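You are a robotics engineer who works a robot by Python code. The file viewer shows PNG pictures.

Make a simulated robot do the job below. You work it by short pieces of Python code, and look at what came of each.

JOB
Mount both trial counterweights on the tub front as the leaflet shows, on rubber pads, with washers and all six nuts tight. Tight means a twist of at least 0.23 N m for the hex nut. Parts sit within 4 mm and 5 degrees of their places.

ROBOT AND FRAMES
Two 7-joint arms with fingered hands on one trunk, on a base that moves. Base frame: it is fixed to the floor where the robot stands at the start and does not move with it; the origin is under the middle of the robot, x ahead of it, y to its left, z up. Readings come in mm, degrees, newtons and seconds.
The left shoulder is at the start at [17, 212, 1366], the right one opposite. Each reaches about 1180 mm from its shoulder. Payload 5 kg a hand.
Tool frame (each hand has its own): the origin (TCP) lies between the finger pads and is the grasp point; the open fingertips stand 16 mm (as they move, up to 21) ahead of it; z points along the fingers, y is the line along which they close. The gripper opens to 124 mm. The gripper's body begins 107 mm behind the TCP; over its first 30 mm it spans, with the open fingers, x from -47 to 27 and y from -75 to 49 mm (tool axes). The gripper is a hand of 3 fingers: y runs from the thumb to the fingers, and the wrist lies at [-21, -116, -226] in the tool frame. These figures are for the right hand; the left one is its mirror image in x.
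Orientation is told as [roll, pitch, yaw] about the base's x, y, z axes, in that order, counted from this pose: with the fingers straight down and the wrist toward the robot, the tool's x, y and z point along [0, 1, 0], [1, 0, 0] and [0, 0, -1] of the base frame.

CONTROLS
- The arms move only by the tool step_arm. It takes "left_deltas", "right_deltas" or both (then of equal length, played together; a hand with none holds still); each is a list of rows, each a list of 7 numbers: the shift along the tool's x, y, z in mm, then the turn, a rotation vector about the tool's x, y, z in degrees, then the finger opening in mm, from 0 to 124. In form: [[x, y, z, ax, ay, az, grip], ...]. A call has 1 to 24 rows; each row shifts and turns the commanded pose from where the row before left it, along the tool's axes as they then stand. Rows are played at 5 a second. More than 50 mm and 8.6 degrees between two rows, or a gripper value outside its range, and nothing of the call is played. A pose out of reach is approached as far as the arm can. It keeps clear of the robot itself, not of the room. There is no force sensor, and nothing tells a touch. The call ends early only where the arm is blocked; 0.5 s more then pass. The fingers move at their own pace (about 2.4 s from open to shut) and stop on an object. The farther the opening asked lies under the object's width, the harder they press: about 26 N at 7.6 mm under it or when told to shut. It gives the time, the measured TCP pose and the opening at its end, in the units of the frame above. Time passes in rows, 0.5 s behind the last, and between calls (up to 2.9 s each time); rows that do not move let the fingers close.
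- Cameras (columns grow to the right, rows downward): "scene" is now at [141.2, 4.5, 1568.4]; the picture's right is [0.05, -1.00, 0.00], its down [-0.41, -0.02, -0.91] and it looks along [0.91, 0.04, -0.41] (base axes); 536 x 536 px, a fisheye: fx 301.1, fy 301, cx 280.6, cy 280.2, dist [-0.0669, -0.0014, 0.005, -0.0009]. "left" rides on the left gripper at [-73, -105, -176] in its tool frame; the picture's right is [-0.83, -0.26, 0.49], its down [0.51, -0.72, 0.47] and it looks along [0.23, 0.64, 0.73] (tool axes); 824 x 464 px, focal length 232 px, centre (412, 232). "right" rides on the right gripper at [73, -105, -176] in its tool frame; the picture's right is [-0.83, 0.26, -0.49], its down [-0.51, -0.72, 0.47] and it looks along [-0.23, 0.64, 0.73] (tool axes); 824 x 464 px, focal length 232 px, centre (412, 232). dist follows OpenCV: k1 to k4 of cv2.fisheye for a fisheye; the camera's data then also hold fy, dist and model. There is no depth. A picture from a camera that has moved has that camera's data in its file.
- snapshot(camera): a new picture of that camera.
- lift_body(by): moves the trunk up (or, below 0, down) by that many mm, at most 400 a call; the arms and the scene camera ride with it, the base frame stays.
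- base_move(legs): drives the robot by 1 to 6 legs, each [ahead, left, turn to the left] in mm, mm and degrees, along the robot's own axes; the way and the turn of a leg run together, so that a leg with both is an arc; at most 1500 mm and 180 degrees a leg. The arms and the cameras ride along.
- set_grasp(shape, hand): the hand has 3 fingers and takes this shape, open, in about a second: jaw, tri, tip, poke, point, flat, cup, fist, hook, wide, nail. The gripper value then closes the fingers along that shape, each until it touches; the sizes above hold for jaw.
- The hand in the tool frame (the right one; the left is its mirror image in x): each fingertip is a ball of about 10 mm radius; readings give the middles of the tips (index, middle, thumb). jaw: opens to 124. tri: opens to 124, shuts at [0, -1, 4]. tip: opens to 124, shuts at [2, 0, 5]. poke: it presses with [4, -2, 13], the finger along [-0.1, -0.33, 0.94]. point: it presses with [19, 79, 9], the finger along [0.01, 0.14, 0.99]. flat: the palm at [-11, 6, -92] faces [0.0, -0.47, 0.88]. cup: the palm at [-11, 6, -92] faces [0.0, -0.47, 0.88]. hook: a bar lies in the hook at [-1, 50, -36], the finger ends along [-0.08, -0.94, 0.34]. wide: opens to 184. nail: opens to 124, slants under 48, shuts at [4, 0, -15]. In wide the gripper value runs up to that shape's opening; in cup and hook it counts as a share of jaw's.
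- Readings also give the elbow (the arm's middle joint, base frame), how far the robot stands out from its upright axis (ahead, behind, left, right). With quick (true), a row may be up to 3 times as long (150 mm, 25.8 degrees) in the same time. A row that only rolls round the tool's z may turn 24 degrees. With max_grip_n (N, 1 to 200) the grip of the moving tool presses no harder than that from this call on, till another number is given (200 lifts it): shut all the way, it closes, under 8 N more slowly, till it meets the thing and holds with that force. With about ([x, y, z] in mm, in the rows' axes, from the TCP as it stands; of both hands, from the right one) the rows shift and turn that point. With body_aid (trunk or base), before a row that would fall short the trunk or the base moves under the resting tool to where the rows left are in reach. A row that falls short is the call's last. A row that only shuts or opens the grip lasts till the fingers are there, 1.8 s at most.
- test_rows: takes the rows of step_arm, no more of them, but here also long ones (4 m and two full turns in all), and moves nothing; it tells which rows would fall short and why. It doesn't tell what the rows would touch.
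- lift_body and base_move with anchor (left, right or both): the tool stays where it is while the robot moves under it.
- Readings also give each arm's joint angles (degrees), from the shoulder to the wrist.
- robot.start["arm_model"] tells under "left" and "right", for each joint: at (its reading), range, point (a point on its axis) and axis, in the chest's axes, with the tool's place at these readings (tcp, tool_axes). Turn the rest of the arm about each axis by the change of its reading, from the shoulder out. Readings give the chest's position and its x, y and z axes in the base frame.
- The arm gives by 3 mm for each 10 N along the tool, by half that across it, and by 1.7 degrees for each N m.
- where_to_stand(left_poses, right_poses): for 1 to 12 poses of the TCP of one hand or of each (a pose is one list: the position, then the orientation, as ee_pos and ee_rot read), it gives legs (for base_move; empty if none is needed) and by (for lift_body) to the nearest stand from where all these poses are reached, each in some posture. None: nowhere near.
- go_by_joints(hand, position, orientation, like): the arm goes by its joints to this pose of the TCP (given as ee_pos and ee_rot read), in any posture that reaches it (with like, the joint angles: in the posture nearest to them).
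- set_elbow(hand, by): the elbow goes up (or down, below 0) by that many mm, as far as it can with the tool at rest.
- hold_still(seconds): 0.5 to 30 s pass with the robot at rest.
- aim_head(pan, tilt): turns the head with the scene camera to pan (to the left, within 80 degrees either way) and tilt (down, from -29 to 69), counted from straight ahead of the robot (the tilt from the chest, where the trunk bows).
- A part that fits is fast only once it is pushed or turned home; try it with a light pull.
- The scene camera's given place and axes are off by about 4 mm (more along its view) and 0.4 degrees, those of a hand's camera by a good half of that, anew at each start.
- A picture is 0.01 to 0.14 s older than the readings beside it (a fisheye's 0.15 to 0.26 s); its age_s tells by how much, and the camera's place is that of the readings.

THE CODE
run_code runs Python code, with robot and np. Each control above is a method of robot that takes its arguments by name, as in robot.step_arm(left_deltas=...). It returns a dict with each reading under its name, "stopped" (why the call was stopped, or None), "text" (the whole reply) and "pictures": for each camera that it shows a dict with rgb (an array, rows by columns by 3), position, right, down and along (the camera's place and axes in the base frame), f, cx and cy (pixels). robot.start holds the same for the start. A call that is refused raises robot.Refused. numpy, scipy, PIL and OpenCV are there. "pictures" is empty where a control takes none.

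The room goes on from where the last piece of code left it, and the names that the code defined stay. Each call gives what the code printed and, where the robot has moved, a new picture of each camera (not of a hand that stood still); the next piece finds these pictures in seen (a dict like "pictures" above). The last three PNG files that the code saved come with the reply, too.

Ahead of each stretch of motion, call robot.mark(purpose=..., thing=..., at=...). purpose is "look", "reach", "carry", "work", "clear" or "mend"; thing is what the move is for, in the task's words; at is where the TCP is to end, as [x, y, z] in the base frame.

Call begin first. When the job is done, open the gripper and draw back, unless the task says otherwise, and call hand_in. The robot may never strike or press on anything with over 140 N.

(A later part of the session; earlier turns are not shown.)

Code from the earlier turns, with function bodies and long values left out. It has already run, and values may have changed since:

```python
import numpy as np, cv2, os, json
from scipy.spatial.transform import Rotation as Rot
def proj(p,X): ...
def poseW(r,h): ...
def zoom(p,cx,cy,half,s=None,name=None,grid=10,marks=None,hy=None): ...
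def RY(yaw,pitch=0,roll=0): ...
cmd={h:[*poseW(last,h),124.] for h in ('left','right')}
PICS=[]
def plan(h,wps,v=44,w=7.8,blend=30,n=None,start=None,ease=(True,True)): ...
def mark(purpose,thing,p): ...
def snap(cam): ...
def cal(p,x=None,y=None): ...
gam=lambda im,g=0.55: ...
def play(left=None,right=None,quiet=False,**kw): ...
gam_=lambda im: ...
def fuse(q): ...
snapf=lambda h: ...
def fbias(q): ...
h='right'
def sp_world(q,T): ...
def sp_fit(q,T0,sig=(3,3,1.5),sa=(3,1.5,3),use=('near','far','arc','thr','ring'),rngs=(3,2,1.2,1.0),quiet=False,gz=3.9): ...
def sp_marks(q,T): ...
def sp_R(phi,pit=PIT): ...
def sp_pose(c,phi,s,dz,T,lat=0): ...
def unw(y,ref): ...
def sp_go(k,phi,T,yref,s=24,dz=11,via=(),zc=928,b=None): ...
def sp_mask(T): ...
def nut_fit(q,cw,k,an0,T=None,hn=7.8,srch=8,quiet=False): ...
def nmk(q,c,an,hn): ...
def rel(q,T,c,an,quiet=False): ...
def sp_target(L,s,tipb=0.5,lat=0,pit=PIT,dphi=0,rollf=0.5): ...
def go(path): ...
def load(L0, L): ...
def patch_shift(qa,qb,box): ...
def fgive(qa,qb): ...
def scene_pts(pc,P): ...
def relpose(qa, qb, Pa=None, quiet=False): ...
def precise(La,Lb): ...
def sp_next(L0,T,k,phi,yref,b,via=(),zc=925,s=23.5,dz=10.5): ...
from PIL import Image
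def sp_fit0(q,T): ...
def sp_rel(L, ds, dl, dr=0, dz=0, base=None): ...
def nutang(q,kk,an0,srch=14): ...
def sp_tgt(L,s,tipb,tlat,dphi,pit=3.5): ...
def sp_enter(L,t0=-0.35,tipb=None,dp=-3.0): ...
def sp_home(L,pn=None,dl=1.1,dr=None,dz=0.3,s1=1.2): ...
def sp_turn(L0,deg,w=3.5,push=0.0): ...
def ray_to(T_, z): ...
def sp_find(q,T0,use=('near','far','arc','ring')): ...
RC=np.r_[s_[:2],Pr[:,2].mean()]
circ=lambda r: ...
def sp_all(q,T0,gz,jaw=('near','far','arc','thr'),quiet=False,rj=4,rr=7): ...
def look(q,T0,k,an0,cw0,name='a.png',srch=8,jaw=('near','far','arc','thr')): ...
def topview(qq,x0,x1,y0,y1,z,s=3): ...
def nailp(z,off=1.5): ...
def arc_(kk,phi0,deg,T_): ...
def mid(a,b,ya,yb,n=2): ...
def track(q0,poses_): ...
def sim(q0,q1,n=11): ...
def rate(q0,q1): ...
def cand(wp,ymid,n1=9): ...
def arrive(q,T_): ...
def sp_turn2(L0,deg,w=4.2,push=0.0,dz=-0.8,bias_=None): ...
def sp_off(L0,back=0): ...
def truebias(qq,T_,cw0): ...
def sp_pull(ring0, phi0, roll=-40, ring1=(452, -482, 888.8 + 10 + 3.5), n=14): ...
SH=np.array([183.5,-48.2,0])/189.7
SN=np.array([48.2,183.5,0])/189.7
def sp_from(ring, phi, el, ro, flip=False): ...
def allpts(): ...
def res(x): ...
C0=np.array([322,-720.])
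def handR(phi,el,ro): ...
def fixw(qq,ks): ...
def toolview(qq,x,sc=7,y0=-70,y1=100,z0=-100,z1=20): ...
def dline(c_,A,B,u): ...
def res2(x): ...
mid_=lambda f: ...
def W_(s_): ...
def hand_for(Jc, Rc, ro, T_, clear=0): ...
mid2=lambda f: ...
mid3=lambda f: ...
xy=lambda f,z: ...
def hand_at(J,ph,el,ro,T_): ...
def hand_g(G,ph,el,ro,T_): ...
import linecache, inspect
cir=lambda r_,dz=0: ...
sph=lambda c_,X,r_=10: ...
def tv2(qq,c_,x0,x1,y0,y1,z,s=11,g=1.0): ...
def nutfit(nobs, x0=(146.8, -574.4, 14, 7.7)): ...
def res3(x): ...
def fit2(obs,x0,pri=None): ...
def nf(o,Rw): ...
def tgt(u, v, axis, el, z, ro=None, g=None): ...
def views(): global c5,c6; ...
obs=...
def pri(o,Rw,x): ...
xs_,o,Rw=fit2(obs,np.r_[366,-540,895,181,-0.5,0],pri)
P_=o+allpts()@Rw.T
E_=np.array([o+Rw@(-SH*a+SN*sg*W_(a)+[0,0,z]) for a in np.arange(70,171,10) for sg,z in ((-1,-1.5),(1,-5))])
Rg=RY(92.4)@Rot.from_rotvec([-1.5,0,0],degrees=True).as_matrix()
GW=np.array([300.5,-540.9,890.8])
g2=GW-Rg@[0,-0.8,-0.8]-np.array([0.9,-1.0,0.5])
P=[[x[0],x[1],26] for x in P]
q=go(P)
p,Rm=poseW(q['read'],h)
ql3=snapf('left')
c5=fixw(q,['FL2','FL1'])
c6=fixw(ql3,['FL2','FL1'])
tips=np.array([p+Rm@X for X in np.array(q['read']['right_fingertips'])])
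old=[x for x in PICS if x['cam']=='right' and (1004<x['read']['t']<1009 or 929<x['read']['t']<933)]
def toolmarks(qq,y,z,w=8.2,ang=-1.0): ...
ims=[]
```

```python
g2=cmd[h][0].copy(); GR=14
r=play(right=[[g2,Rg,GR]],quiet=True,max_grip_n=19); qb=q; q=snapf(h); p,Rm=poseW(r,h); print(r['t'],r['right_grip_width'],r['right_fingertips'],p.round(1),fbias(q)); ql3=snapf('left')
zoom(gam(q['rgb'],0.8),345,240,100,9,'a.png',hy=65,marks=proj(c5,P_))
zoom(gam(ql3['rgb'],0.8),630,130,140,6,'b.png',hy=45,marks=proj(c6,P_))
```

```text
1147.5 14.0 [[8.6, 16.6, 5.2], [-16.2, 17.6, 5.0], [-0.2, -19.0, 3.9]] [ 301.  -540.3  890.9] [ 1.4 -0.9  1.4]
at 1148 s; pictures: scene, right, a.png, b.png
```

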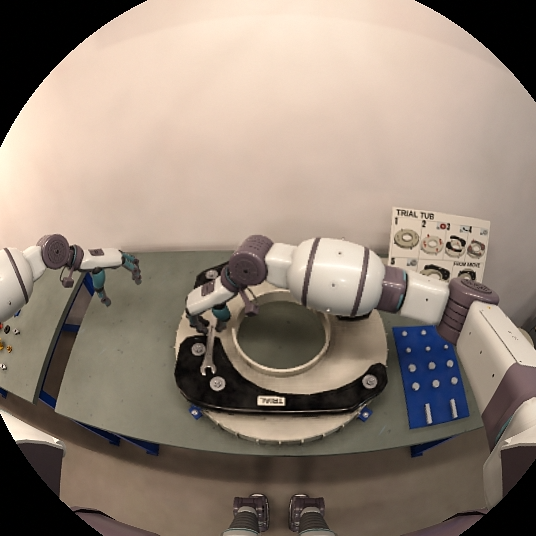

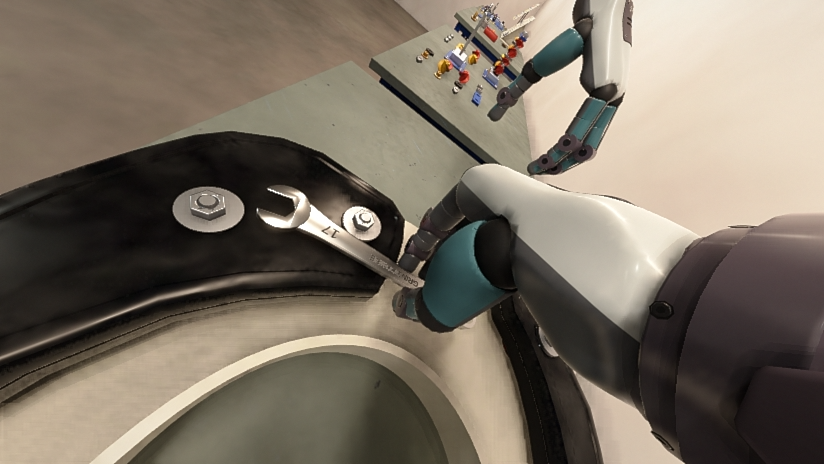

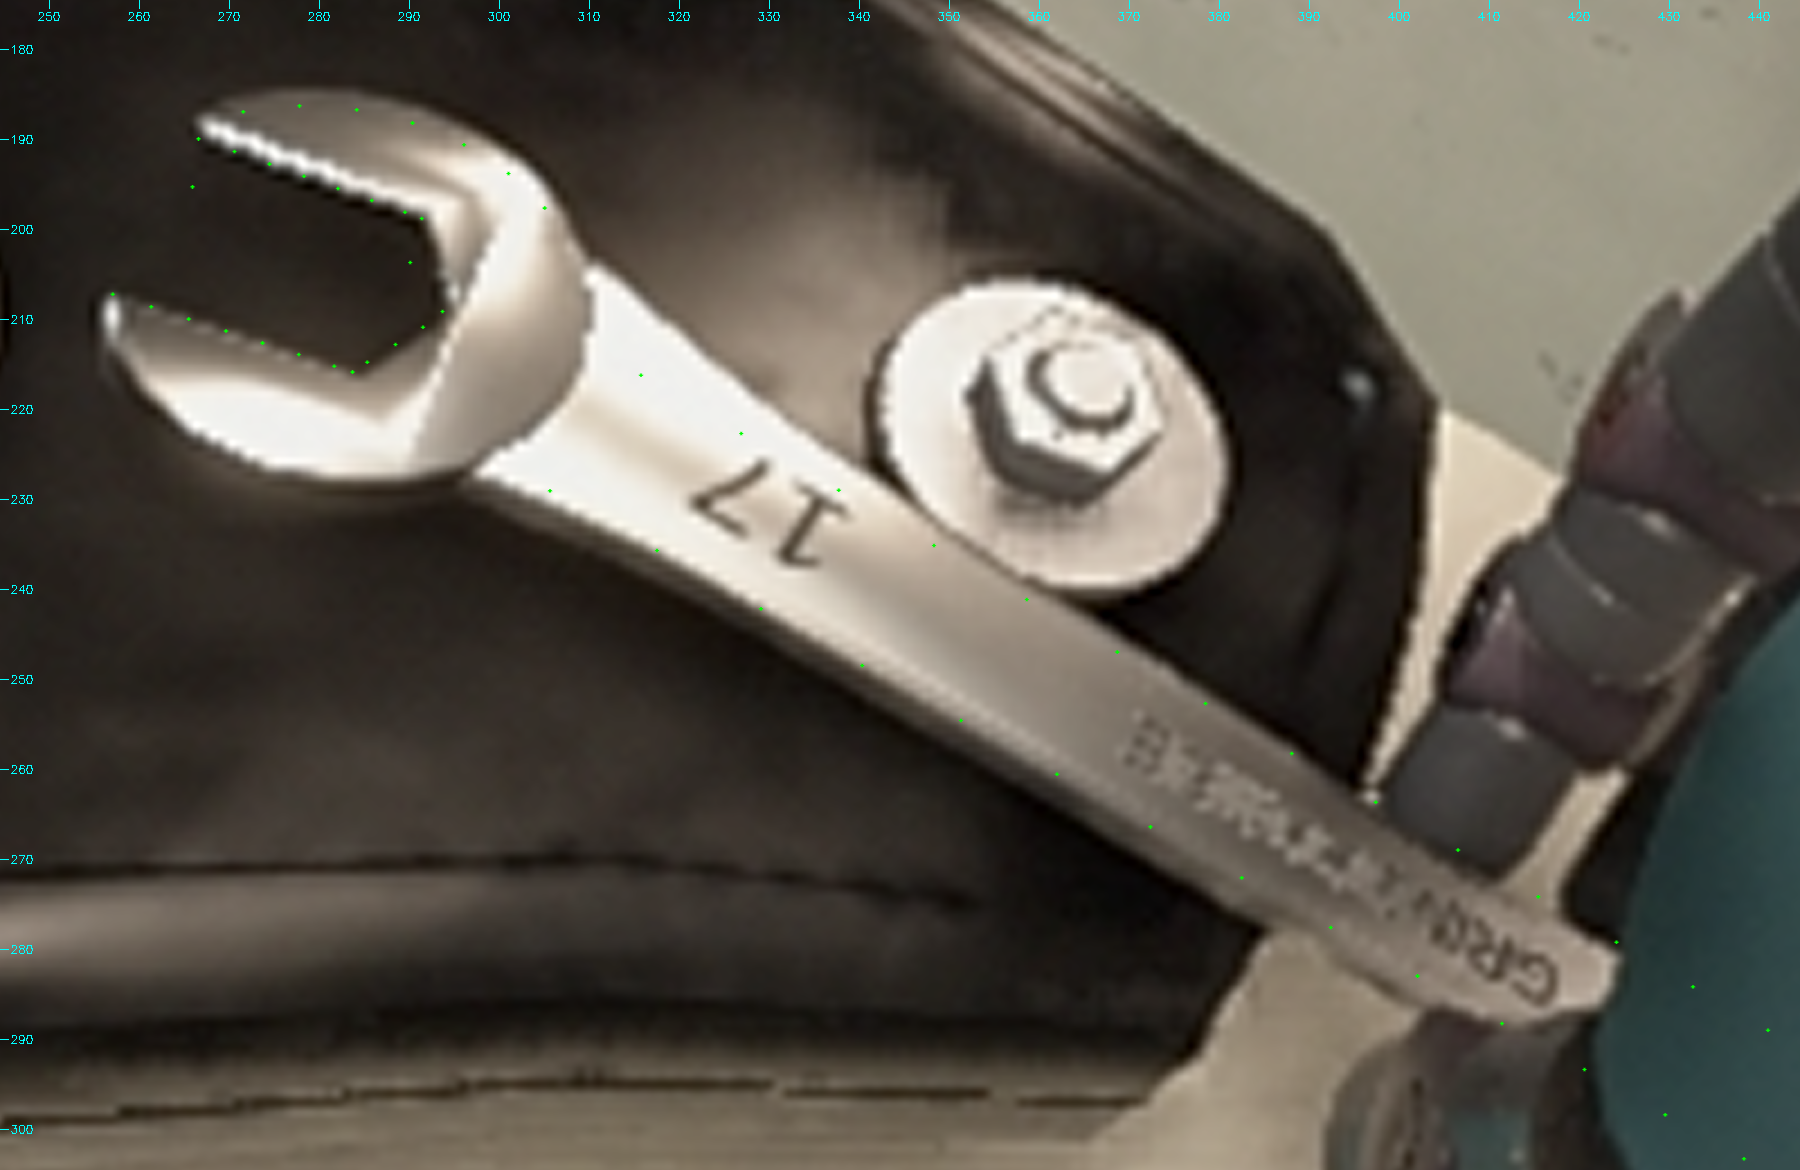

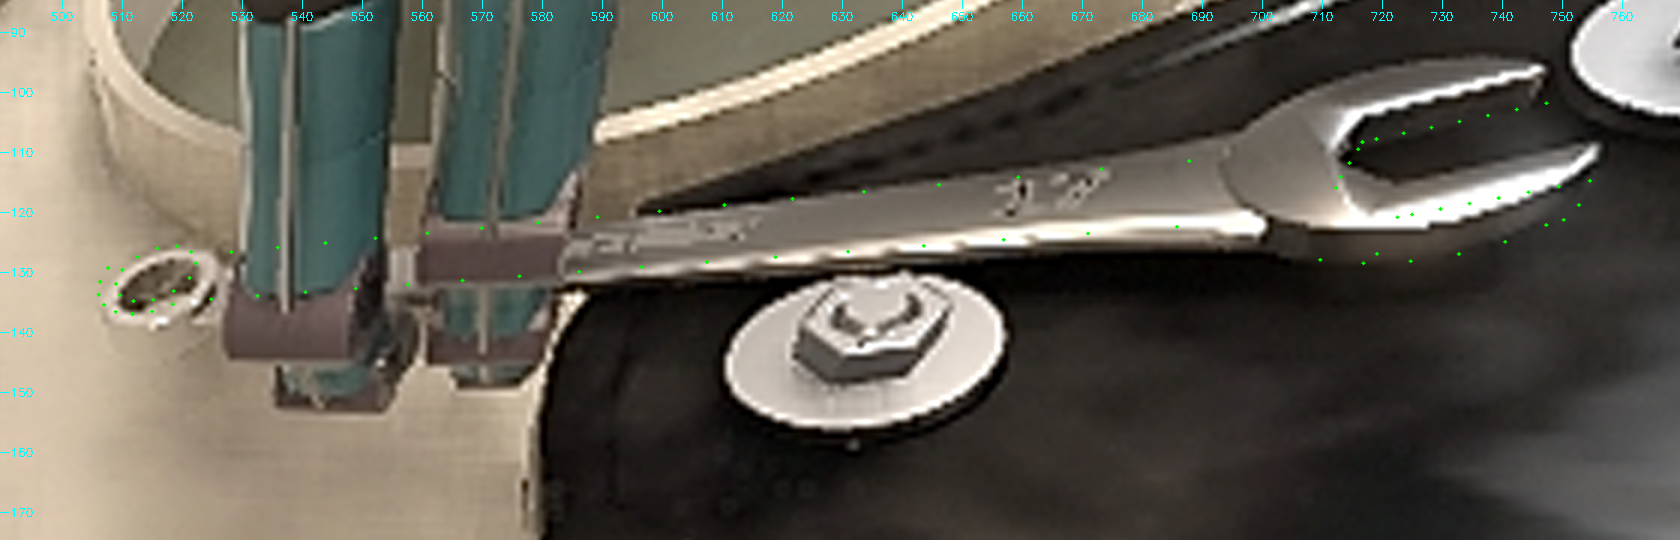

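```python
GR=10.8; mark('mend','spanner',g2+[0,0,12])
path=[[g2+[0,0,z],Rg,GR] for z in (1.2,3,7,10.5,12)]
q=go(path); p,Rm=poseW(q['read'],h); ql3=snapf('left'); c5=fixw(q,['FL2','FL1']); print(p.round(1))
zoom(gam(q['rgb'],0.8),345,245,100,9,'a.png',hy=65)
zoom(gam(ql3['rgb'],0.8),630,120,140,6,'b.png',hy=45,marks=proj(c6,P_))
```

```text
t 1148.9 yaw 92.4 g 11.1 [[9.4, 15.2, 4.7], [-16.2, 14.8, 5.1], [-0.5, -16.4, 3.2]] bias [ 1.6 -1.8 -0.3] dyaw -0.03
right FL2 [-0.5 -1.1  0. ]
right FL1 [ 0.1 -1.1 -0. ]
[ 0.2  0.5  0.7  0.   0.  -0.1]
[ 301.1 -540.9  901.2]
at 1149 s; pictures: scene, right, a.png, b.png
```

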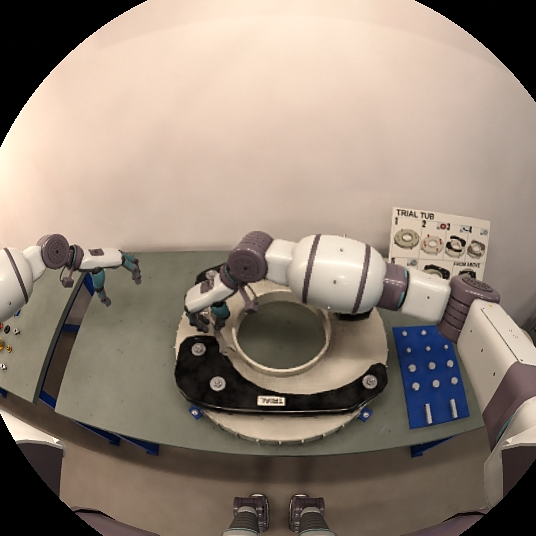

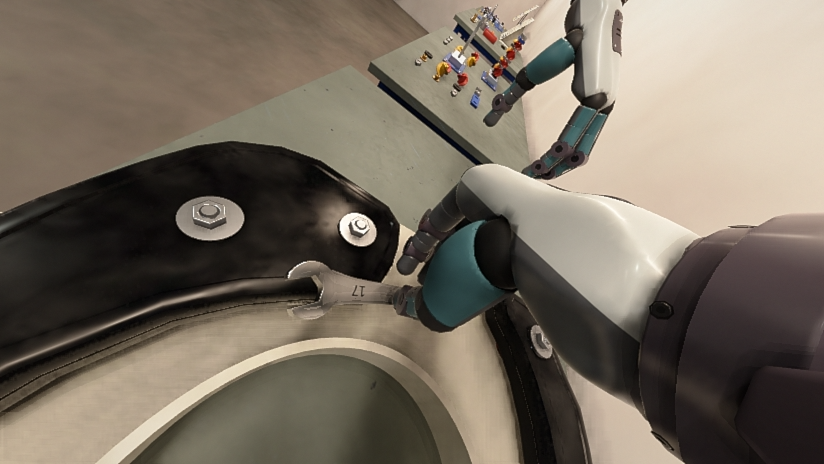

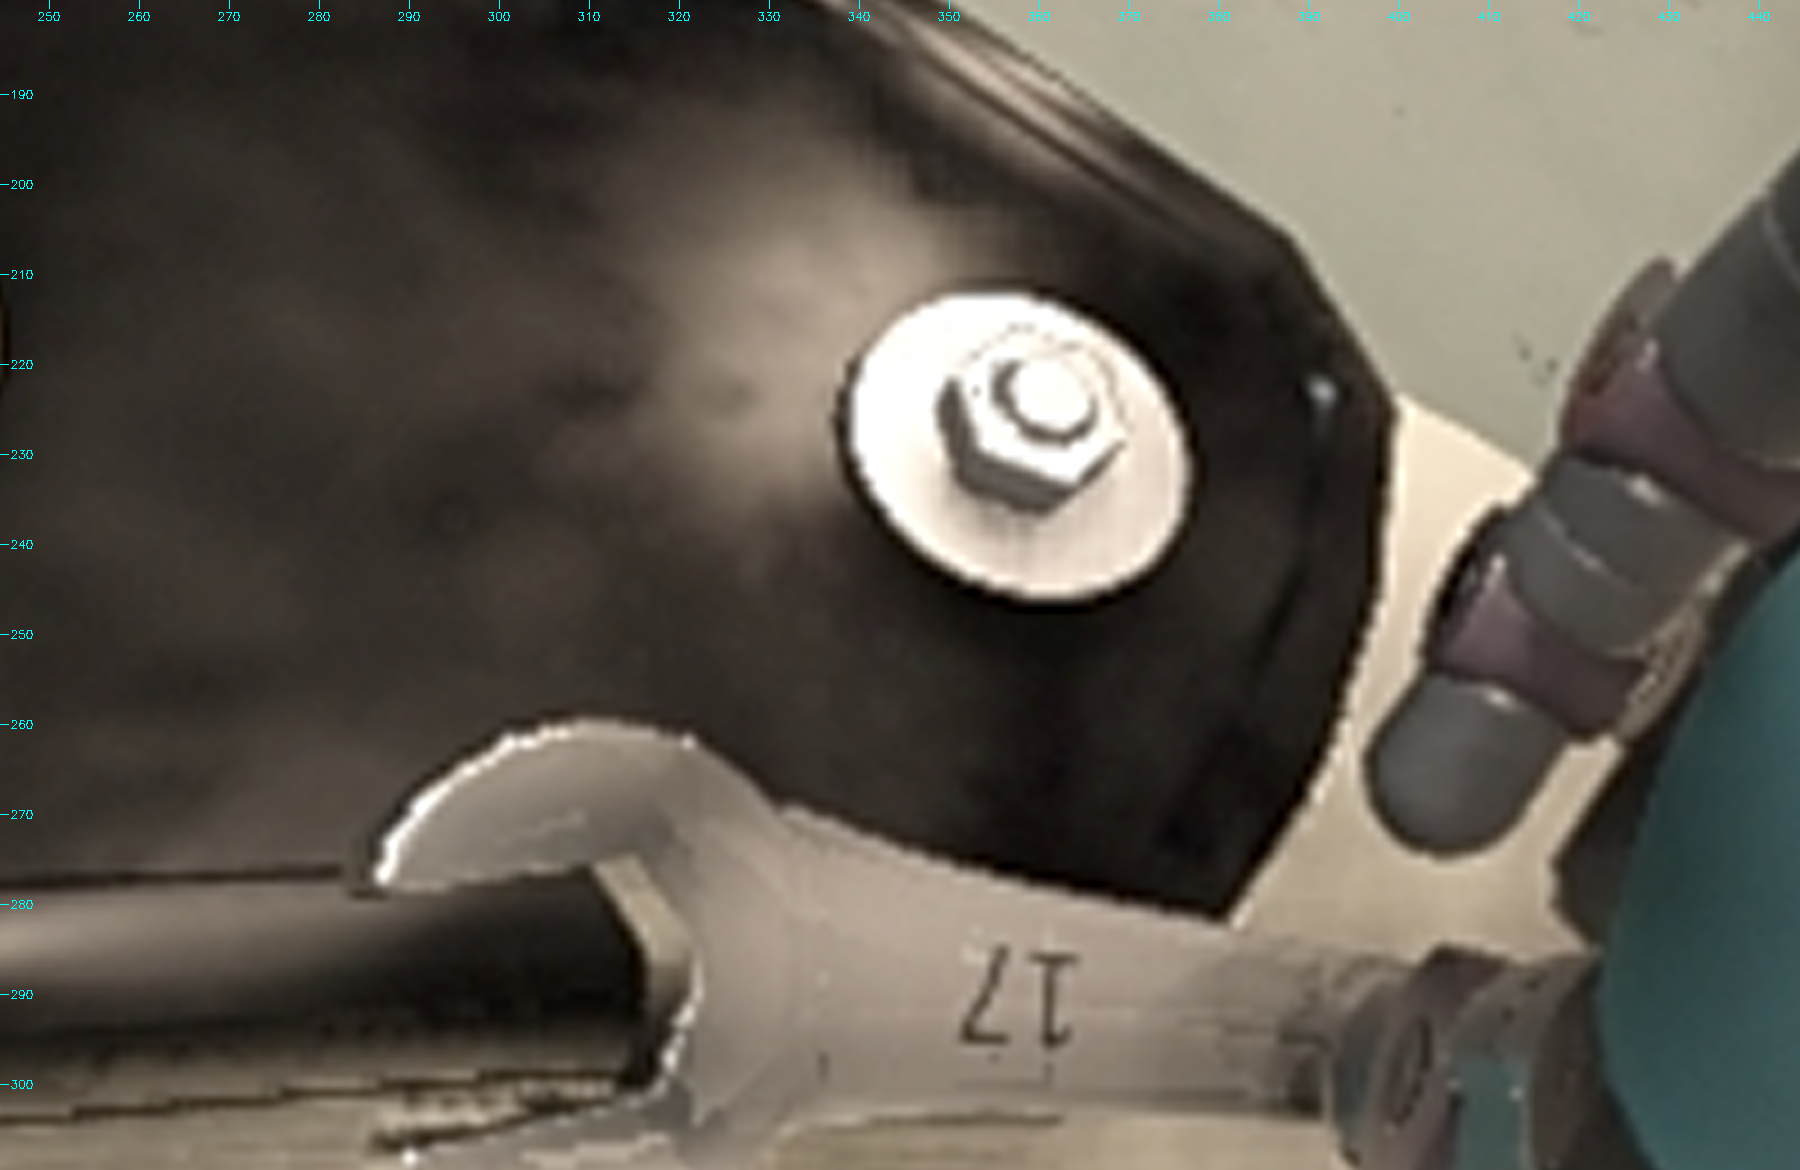

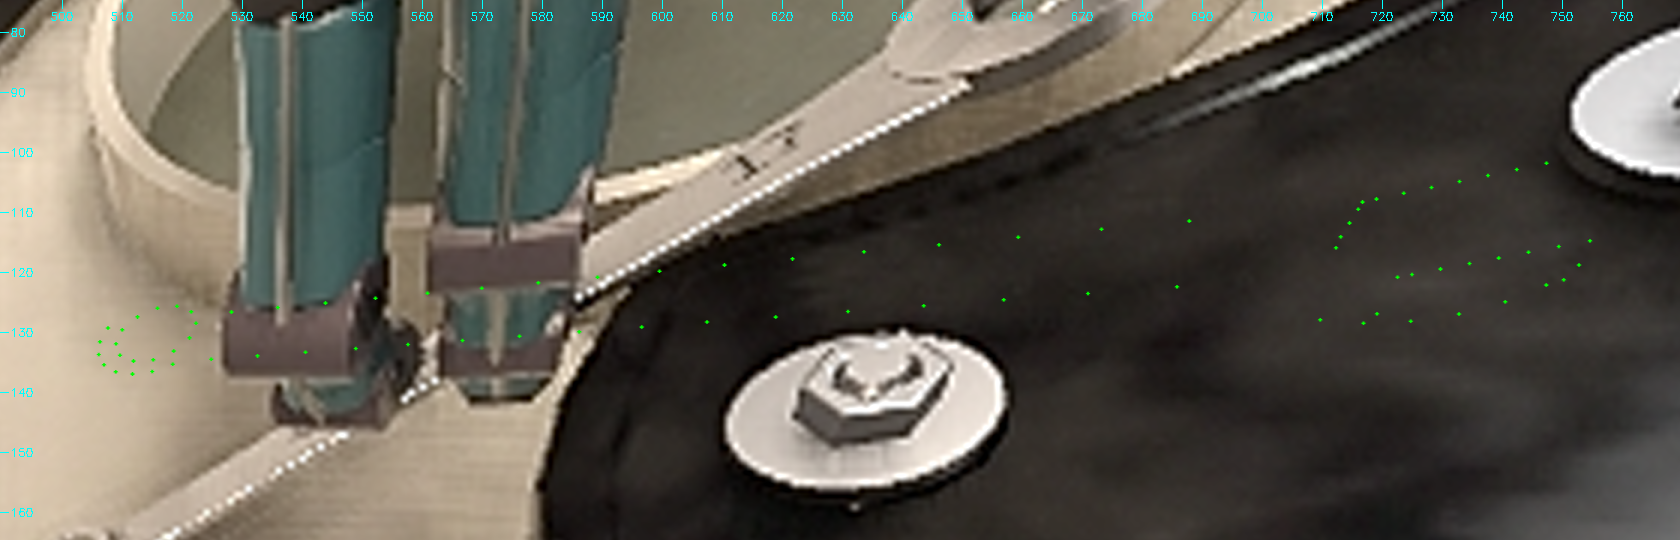

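```python
c6=fixw(ql3,['FL2','FL1'])
zoom(gam(q['rgb'],0.8),345,290,70,13,'a.png',hy=38)
zoom(gam(ql3['rgb'],0.8),590,118,110,8,'b.png',hy=72)
qs=snap('scene'); zoom(gam_(qs['rgb']),215,330,45,11,'c.png',hy=45)
```

```text
left FL2 [ 1.9  2.7 -0. ]
left FL1 [ 2.9  3.  -0. ]
[-0.8 -0.2  1.2 -0.1  0.1 -0.2]
at 1149 s; pictures: a.png, b.png, c.png
```

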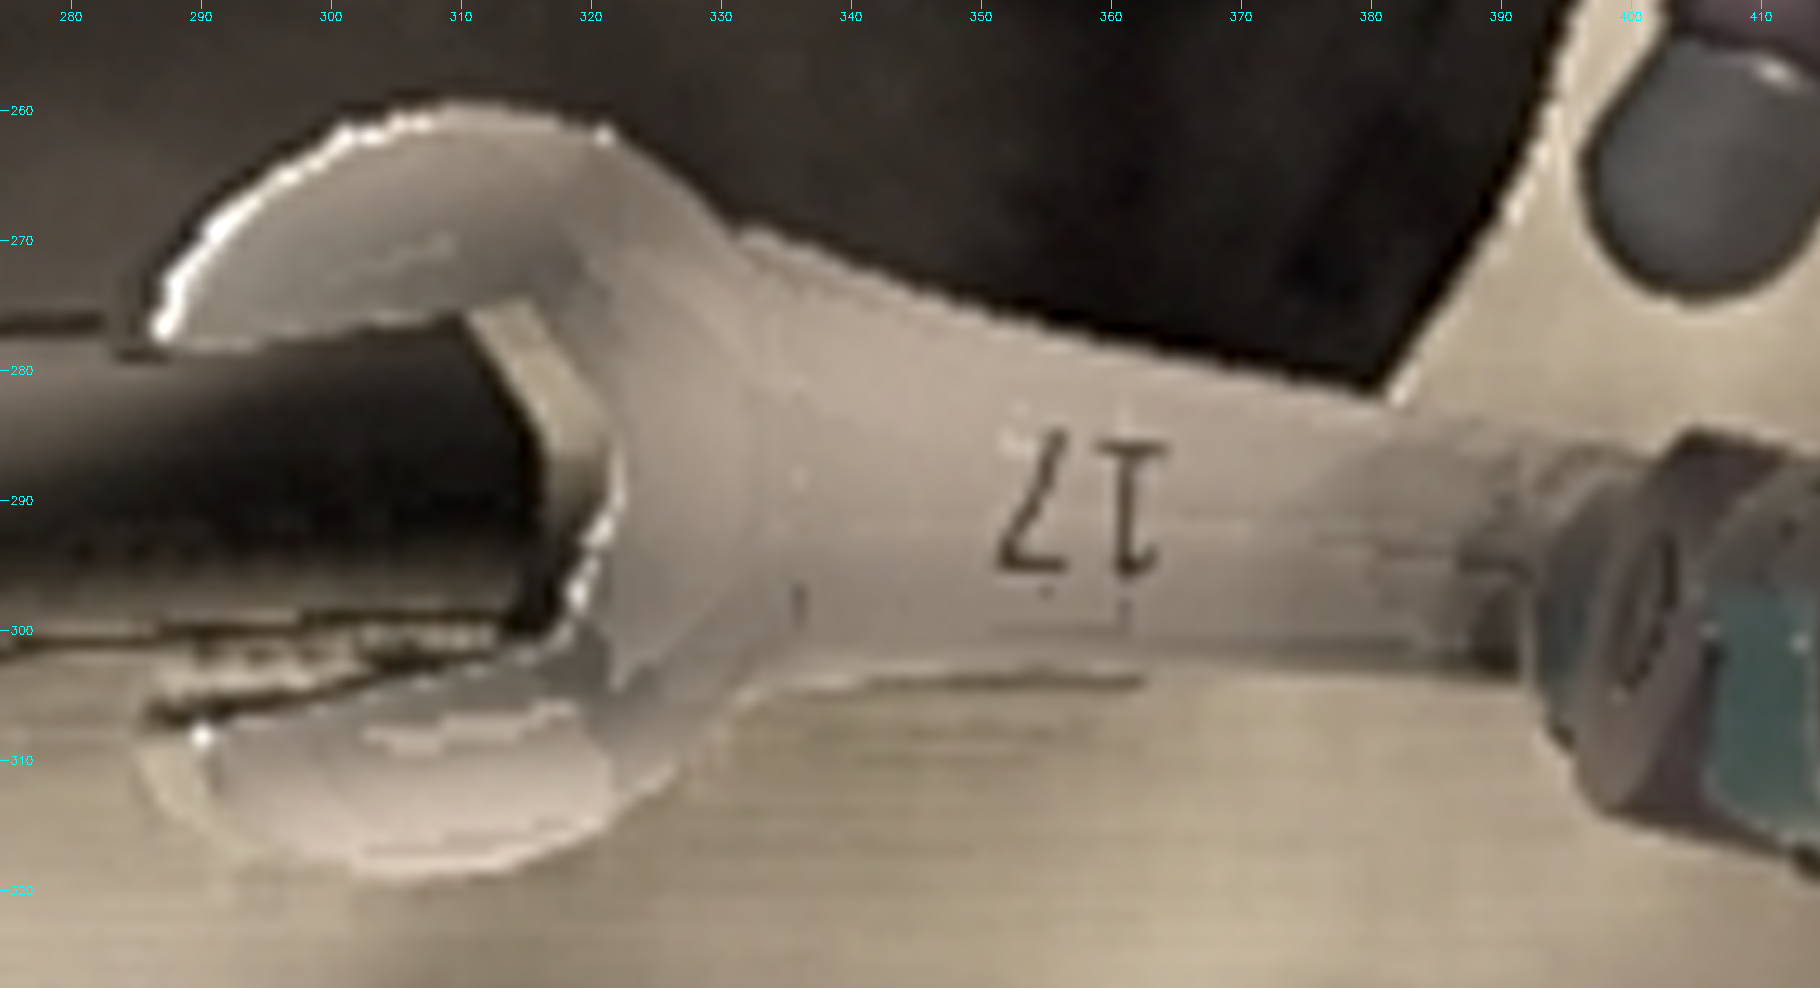

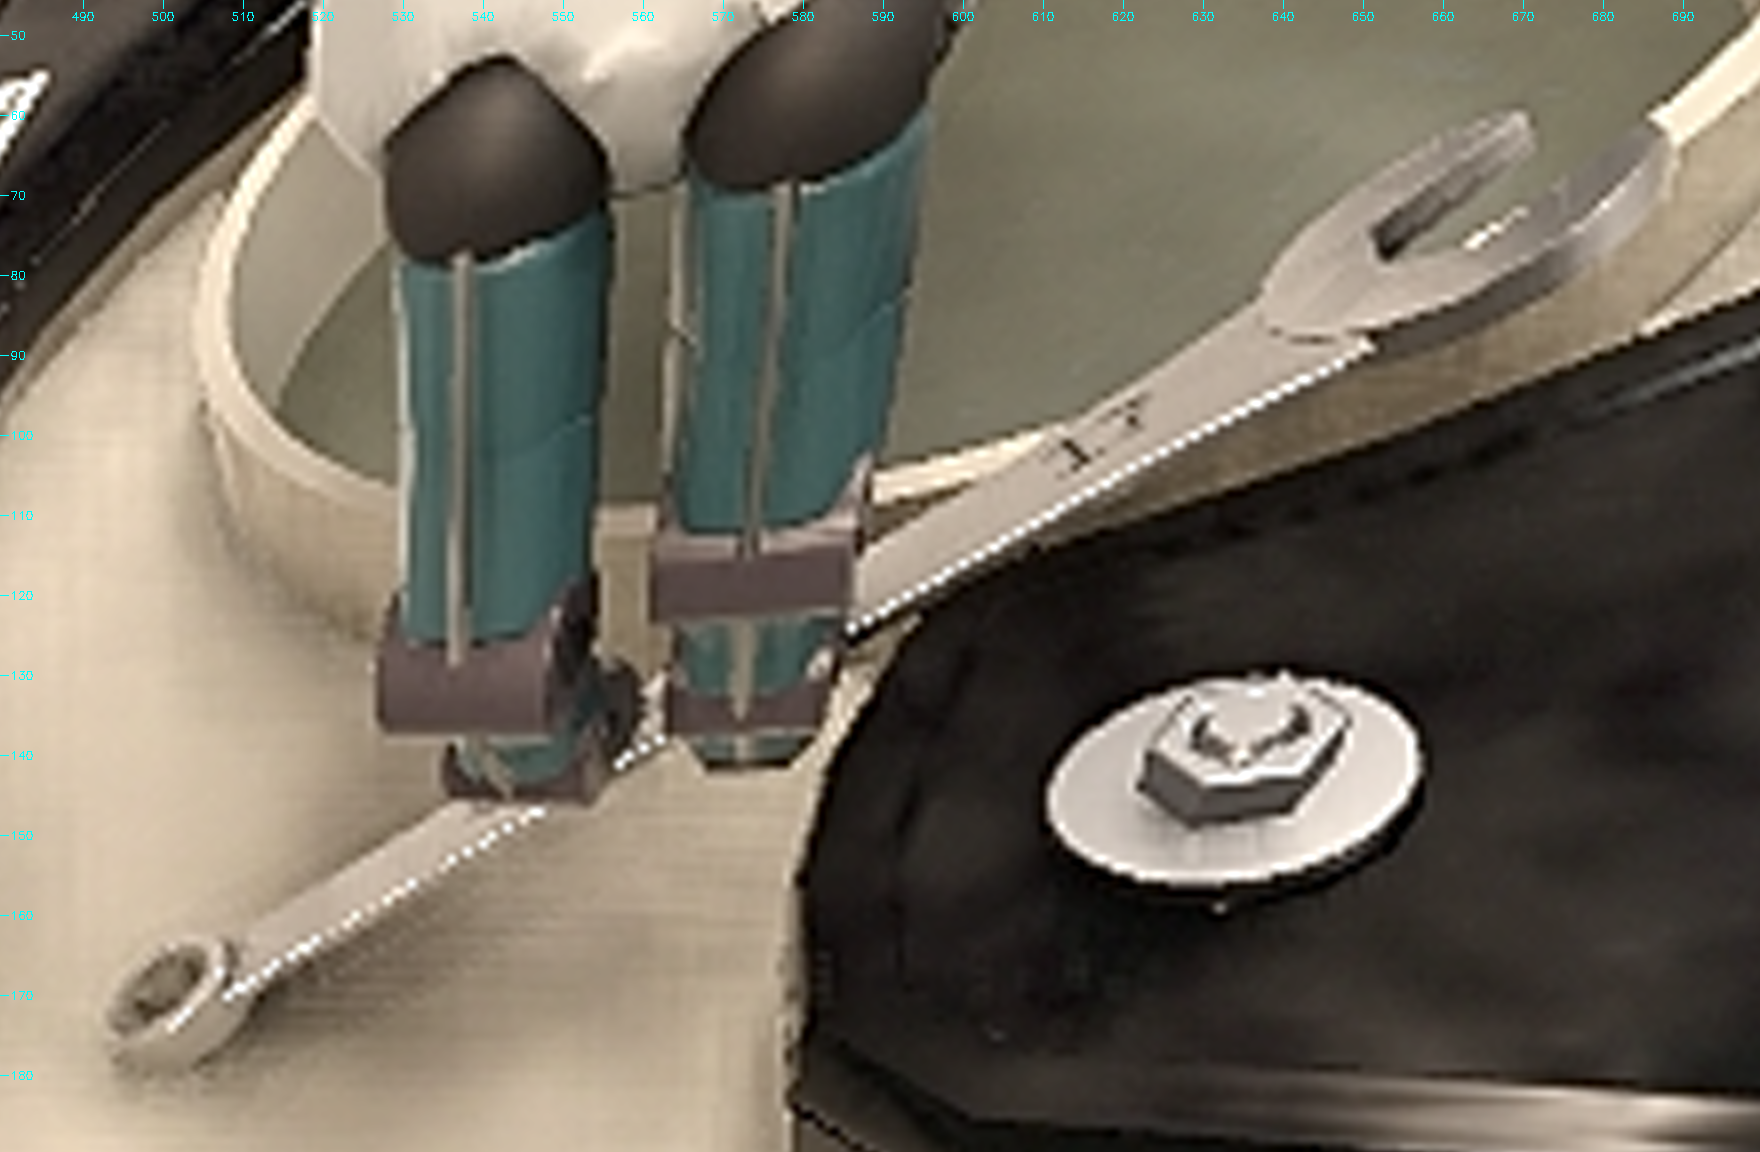

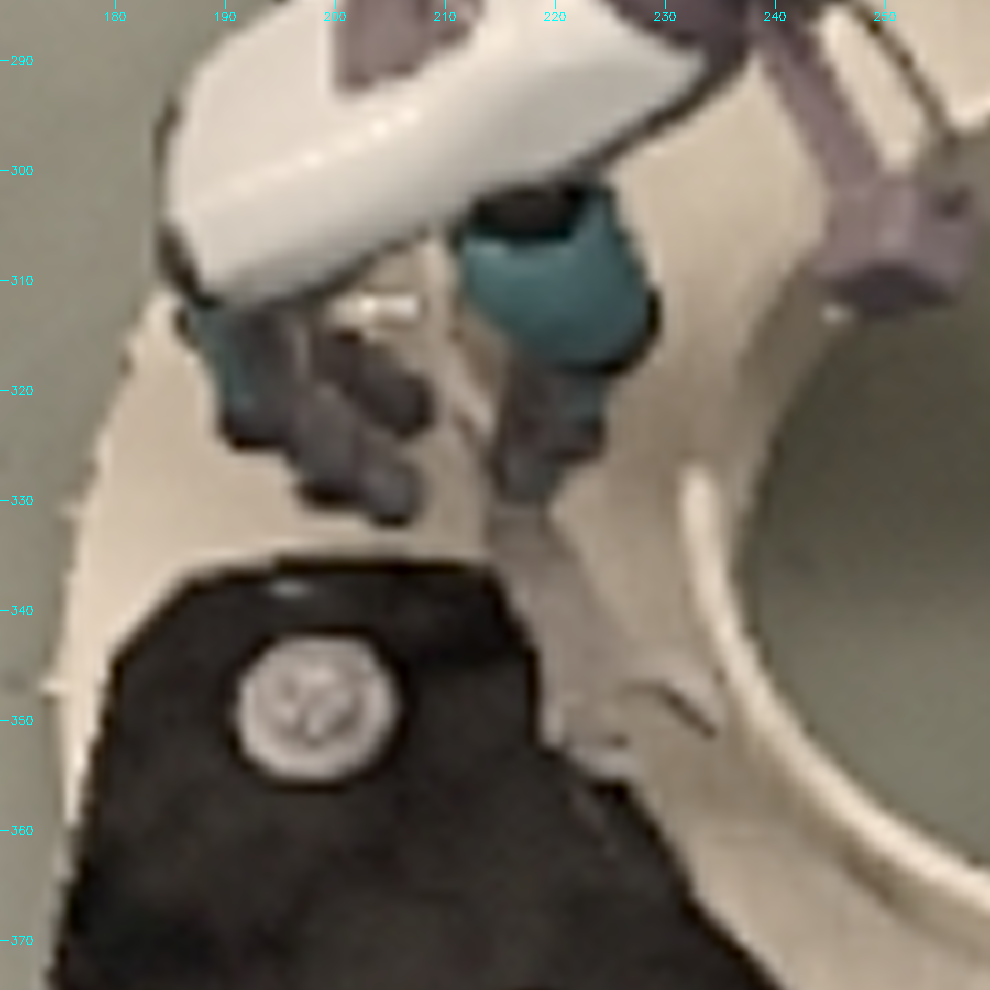

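```python
obs=[(c6,[12.9,-8.8,0],(686,61)),(c6,[12.9,8.8,0],(670,59.7)),(c6,RC,(501,168.3)),(c5,[-4.9,8.8,0],(317.5,301.3)),(c5,[-4.9,-8.8,0],(315,274.7)),(c5,[12.9,8.8,0],(290,307.5)),(c5,[12.9,-8.8,0],(287,278))]
def pri(o,Rw,x):
    def L(sg,z,a=50,b=170): return o+Rw@(-SH*a+SN*sg*W_(a)+[0,0,z]),o+Rw@(-SH*b+SN*sg*W_(b)+[0,0,z])
    return [dline(c5,*L(-1,-1.5),(378,282)),dline(c5,*L(1,-4),(388,303.7)),dline(c6,*L(-1,-1.5),(520,163)),dline(c6,*L(-1,-1.5),(600,116))]
xs_,o,Rw=fit2(obs,np.r_[400,-520,852,202,-20,0],pri)
P_=o+allpts()@Rw.T; SPW=(o.copy(),Rw.copy())
for a in (0,30,50,70,86,95,113,137,190): X=o+Rw@(-SH*a+[0,0,-3.4]); print(a,X.round(1),'r',np.linalg.norm(X[:2]-C0).round(1))
for X in np.array(q['read']['right_fingertips']):
    d=Rw.T@(p+Rm@X-o); print('tip: along',round(-d@SH,1),'across',round(d@SN,1),'off the middle plane',round(d[2]+3.4,1), (p+Rm@X).round(1))
zoom(gam(ql3['rgb'],0.8),590,118,110,8,'b.png',hy=72,marks=proj(c6,P_))
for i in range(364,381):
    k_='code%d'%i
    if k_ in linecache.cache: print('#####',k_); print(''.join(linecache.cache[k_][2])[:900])
```

```text
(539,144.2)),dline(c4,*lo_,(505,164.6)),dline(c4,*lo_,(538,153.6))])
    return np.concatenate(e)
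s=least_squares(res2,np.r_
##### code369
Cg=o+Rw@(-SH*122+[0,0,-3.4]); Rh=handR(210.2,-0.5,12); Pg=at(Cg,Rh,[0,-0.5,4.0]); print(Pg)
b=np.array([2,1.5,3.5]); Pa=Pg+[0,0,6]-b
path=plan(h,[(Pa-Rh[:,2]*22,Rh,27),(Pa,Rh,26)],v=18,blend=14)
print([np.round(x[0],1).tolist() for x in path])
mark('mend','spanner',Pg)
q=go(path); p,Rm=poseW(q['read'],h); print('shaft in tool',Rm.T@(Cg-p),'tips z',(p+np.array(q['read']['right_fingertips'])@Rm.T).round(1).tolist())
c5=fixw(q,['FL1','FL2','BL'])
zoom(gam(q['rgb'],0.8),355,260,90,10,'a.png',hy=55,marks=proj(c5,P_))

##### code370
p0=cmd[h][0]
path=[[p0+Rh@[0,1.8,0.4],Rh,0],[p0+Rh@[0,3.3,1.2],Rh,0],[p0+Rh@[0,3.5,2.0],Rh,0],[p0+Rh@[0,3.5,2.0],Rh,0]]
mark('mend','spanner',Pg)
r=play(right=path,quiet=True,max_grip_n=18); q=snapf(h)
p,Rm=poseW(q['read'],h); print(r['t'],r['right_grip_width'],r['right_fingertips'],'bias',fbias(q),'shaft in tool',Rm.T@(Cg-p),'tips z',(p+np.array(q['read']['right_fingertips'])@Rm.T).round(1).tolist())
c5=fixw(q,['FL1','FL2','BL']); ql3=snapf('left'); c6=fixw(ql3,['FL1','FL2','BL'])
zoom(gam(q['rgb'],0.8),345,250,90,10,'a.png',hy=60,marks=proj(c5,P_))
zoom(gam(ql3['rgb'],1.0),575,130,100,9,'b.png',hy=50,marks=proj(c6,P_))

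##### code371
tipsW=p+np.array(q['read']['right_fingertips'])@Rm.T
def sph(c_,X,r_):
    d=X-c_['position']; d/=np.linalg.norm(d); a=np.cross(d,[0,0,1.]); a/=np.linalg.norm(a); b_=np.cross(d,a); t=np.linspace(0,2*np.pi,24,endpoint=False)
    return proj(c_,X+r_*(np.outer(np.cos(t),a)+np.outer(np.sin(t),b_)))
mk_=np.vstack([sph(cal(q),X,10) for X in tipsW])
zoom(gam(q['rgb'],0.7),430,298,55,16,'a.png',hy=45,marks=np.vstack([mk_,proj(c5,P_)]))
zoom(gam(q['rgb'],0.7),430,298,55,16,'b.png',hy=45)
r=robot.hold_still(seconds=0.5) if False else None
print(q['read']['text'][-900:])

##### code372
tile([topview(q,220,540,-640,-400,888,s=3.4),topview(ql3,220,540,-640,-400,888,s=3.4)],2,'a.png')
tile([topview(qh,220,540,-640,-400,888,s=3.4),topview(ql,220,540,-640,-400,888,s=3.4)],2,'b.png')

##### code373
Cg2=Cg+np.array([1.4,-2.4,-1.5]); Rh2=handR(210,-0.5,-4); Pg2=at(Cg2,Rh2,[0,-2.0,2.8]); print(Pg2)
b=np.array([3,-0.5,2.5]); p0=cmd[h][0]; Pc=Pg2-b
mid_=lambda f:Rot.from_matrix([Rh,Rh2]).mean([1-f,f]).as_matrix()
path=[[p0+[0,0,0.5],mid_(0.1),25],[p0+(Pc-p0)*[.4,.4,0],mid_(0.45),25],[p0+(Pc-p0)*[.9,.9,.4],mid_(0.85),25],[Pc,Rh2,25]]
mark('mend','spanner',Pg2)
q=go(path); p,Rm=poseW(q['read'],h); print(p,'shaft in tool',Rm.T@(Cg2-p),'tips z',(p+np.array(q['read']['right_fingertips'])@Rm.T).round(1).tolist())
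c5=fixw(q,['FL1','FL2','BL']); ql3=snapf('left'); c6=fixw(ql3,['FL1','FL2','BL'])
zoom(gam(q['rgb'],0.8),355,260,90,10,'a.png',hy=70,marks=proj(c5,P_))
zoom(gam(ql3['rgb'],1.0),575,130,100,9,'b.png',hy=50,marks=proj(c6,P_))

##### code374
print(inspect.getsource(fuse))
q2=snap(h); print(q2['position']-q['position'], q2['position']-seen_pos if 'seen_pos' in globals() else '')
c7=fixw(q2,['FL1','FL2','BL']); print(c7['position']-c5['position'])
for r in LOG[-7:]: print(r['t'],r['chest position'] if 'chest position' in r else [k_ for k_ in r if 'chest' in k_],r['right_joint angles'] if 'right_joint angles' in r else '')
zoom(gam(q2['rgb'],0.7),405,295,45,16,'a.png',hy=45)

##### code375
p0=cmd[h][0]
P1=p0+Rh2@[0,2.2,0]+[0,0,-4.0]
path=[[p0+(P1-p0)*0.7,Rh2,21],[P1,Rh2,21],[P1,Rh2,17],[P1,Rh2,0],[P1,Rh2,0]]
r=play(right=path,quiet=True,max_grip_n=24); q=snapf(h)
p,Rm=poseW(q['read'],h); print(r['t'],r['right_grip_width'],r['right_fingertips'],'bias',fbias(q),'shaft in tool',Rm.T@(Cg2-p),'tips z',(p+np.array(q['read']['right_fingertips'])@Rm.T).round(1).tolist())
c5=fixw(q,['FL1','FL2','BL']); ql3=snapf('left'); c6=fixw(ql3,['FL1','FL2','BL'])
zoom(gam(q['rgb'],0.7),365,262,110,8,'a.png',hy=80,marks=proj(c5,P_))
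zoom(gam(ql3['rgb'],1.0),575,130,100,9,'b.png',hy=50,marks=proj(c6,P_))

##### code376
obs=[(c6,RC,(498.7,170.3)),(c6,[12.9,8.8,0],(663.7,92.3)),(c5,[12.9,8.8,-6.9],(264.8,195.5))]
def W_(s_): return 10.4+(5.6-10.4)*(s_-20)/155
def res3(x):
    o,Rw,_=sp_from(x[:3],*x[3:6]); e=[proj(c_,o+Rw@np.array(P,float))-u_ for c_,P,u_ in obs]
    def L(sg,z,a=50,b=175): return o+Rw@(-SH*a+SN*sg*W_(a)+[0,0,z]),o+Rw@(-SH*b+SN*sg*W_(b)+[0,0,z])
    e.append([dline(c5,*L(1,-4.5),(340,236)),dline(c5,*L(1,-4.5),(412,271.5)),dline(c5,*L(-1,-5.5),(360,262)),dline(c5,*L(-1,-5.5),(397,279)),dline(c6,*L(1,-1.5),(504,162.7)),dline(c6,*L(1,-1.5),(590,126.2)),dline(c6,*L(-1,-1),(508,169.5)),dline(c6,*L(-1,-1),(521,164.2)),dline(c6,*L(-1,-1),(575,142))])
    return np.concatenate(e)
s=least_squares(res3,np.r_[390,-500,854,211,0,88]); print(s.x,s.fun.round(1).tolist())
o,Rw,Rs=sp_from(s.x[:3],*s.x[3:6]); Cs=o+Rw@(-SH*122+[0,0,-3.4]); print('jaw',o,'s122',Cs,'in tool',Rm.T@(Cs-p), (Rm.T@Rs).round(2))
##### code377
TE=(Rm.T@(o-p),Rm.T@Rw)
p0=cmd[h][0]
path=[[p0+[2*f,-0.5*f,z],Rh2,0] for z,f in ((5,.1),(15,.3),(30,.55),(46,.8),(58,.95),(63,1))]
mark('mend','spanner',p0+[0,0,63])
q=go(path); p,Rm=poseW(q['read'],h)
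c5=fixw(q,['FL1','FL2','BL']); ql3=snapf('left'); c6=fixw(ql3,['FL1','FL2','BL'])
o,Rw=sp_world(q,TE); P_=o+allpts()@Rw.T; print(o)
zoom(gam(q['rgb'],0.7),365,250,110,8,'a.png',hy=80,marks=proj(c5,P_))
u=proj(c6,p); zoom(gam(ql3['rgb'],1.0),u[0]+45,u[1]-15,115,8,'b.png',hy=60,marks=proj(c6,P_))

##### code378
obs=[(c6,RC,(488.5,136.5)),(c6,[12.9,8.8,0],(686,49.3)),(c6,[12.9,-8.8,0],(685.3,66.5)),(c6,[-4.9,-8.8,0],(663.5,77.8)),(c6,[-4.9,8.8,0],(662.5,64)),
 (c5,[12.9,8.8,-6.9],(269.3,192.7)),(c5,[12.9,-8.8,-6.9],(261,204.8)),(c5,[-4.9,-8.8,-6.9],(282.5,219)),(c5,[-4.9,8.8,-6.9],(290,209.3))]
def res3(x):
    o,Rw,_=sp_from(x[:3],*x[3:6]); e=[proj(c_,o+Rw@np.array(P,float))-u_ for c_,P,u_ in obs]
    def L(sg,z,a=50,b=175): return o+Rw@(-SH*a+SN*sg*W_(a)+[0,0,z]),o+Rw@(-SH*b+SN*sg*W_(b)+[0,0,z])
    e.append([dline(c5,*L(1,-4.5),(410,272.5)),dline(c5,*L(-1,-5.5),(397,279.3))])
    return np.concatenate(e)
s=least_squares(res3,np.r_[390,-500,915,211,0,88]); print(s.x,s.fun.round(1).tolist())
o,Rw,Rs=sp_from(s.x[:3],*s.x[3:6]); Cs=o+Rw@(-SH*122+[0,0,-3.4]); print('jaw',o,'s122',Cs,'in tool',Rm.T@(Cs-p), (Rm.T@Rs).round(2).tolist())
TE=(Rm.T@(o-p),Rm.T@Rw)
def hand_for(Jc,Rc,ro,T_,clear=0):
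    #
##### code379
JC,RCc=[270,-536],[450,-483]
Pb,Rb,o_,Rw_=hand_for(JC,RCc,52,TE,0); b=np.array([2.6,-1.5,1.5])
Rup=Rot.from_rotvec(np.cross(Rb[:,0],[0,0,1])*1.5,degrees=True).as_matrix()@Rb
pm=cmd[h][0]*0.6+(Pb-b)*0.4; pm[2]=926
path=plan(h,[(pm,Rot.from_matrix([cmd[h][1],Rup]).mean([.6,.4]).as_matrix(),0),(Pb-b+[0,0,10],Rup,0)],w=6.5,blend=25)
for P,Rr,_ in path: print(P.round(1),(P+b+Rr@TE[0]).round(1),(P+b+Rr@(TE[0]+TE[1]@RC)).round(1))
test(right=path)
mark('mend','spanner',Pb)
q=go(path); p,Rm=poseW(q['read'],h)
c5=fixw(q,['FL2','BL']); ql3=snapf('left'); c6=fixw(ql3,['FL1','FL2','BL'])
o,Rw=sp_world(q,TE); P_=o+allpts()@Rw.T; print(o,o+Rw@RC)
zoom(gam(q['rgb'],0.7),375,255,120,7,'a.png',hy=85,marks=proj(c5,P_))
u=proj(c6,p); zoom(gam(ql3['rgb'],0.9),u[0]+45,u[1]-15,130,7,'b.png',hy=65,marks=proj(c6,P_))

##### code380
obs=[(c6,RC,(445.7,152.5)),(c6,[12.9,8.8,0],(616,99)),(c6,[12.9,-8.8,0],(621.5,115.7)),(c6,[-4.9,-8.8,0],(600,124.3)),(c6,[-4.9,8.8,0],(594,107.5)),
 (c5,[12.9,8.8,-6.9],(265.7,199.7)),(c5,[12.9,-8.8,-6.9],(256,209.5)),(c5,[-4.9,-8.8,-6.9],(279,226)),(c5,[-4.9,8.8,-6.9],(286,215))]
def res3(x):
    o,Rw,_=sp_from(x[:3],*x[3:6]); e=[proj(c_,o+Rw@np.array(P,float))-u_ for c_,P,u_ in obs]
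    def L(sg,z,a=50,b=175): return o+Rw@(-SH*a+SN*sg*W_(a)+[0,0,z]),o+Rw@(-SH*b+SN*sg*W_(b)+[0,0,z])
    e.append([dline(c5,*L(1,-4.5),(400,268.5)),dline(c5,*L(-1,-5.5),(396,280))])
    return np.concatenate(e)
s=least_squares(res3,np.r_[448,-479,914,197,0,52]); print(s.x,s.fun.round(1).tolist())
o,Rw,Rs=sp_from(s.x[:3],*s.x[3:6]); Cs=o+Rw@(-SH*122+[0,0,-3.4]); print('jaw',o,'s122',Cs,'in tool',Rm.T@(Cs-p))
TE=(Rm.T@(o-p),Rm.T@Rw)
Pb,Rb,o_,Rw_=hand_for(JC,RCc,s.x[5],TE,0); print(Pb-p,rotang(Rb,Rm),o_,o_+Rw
at 1149 s; pictures: b.png
```

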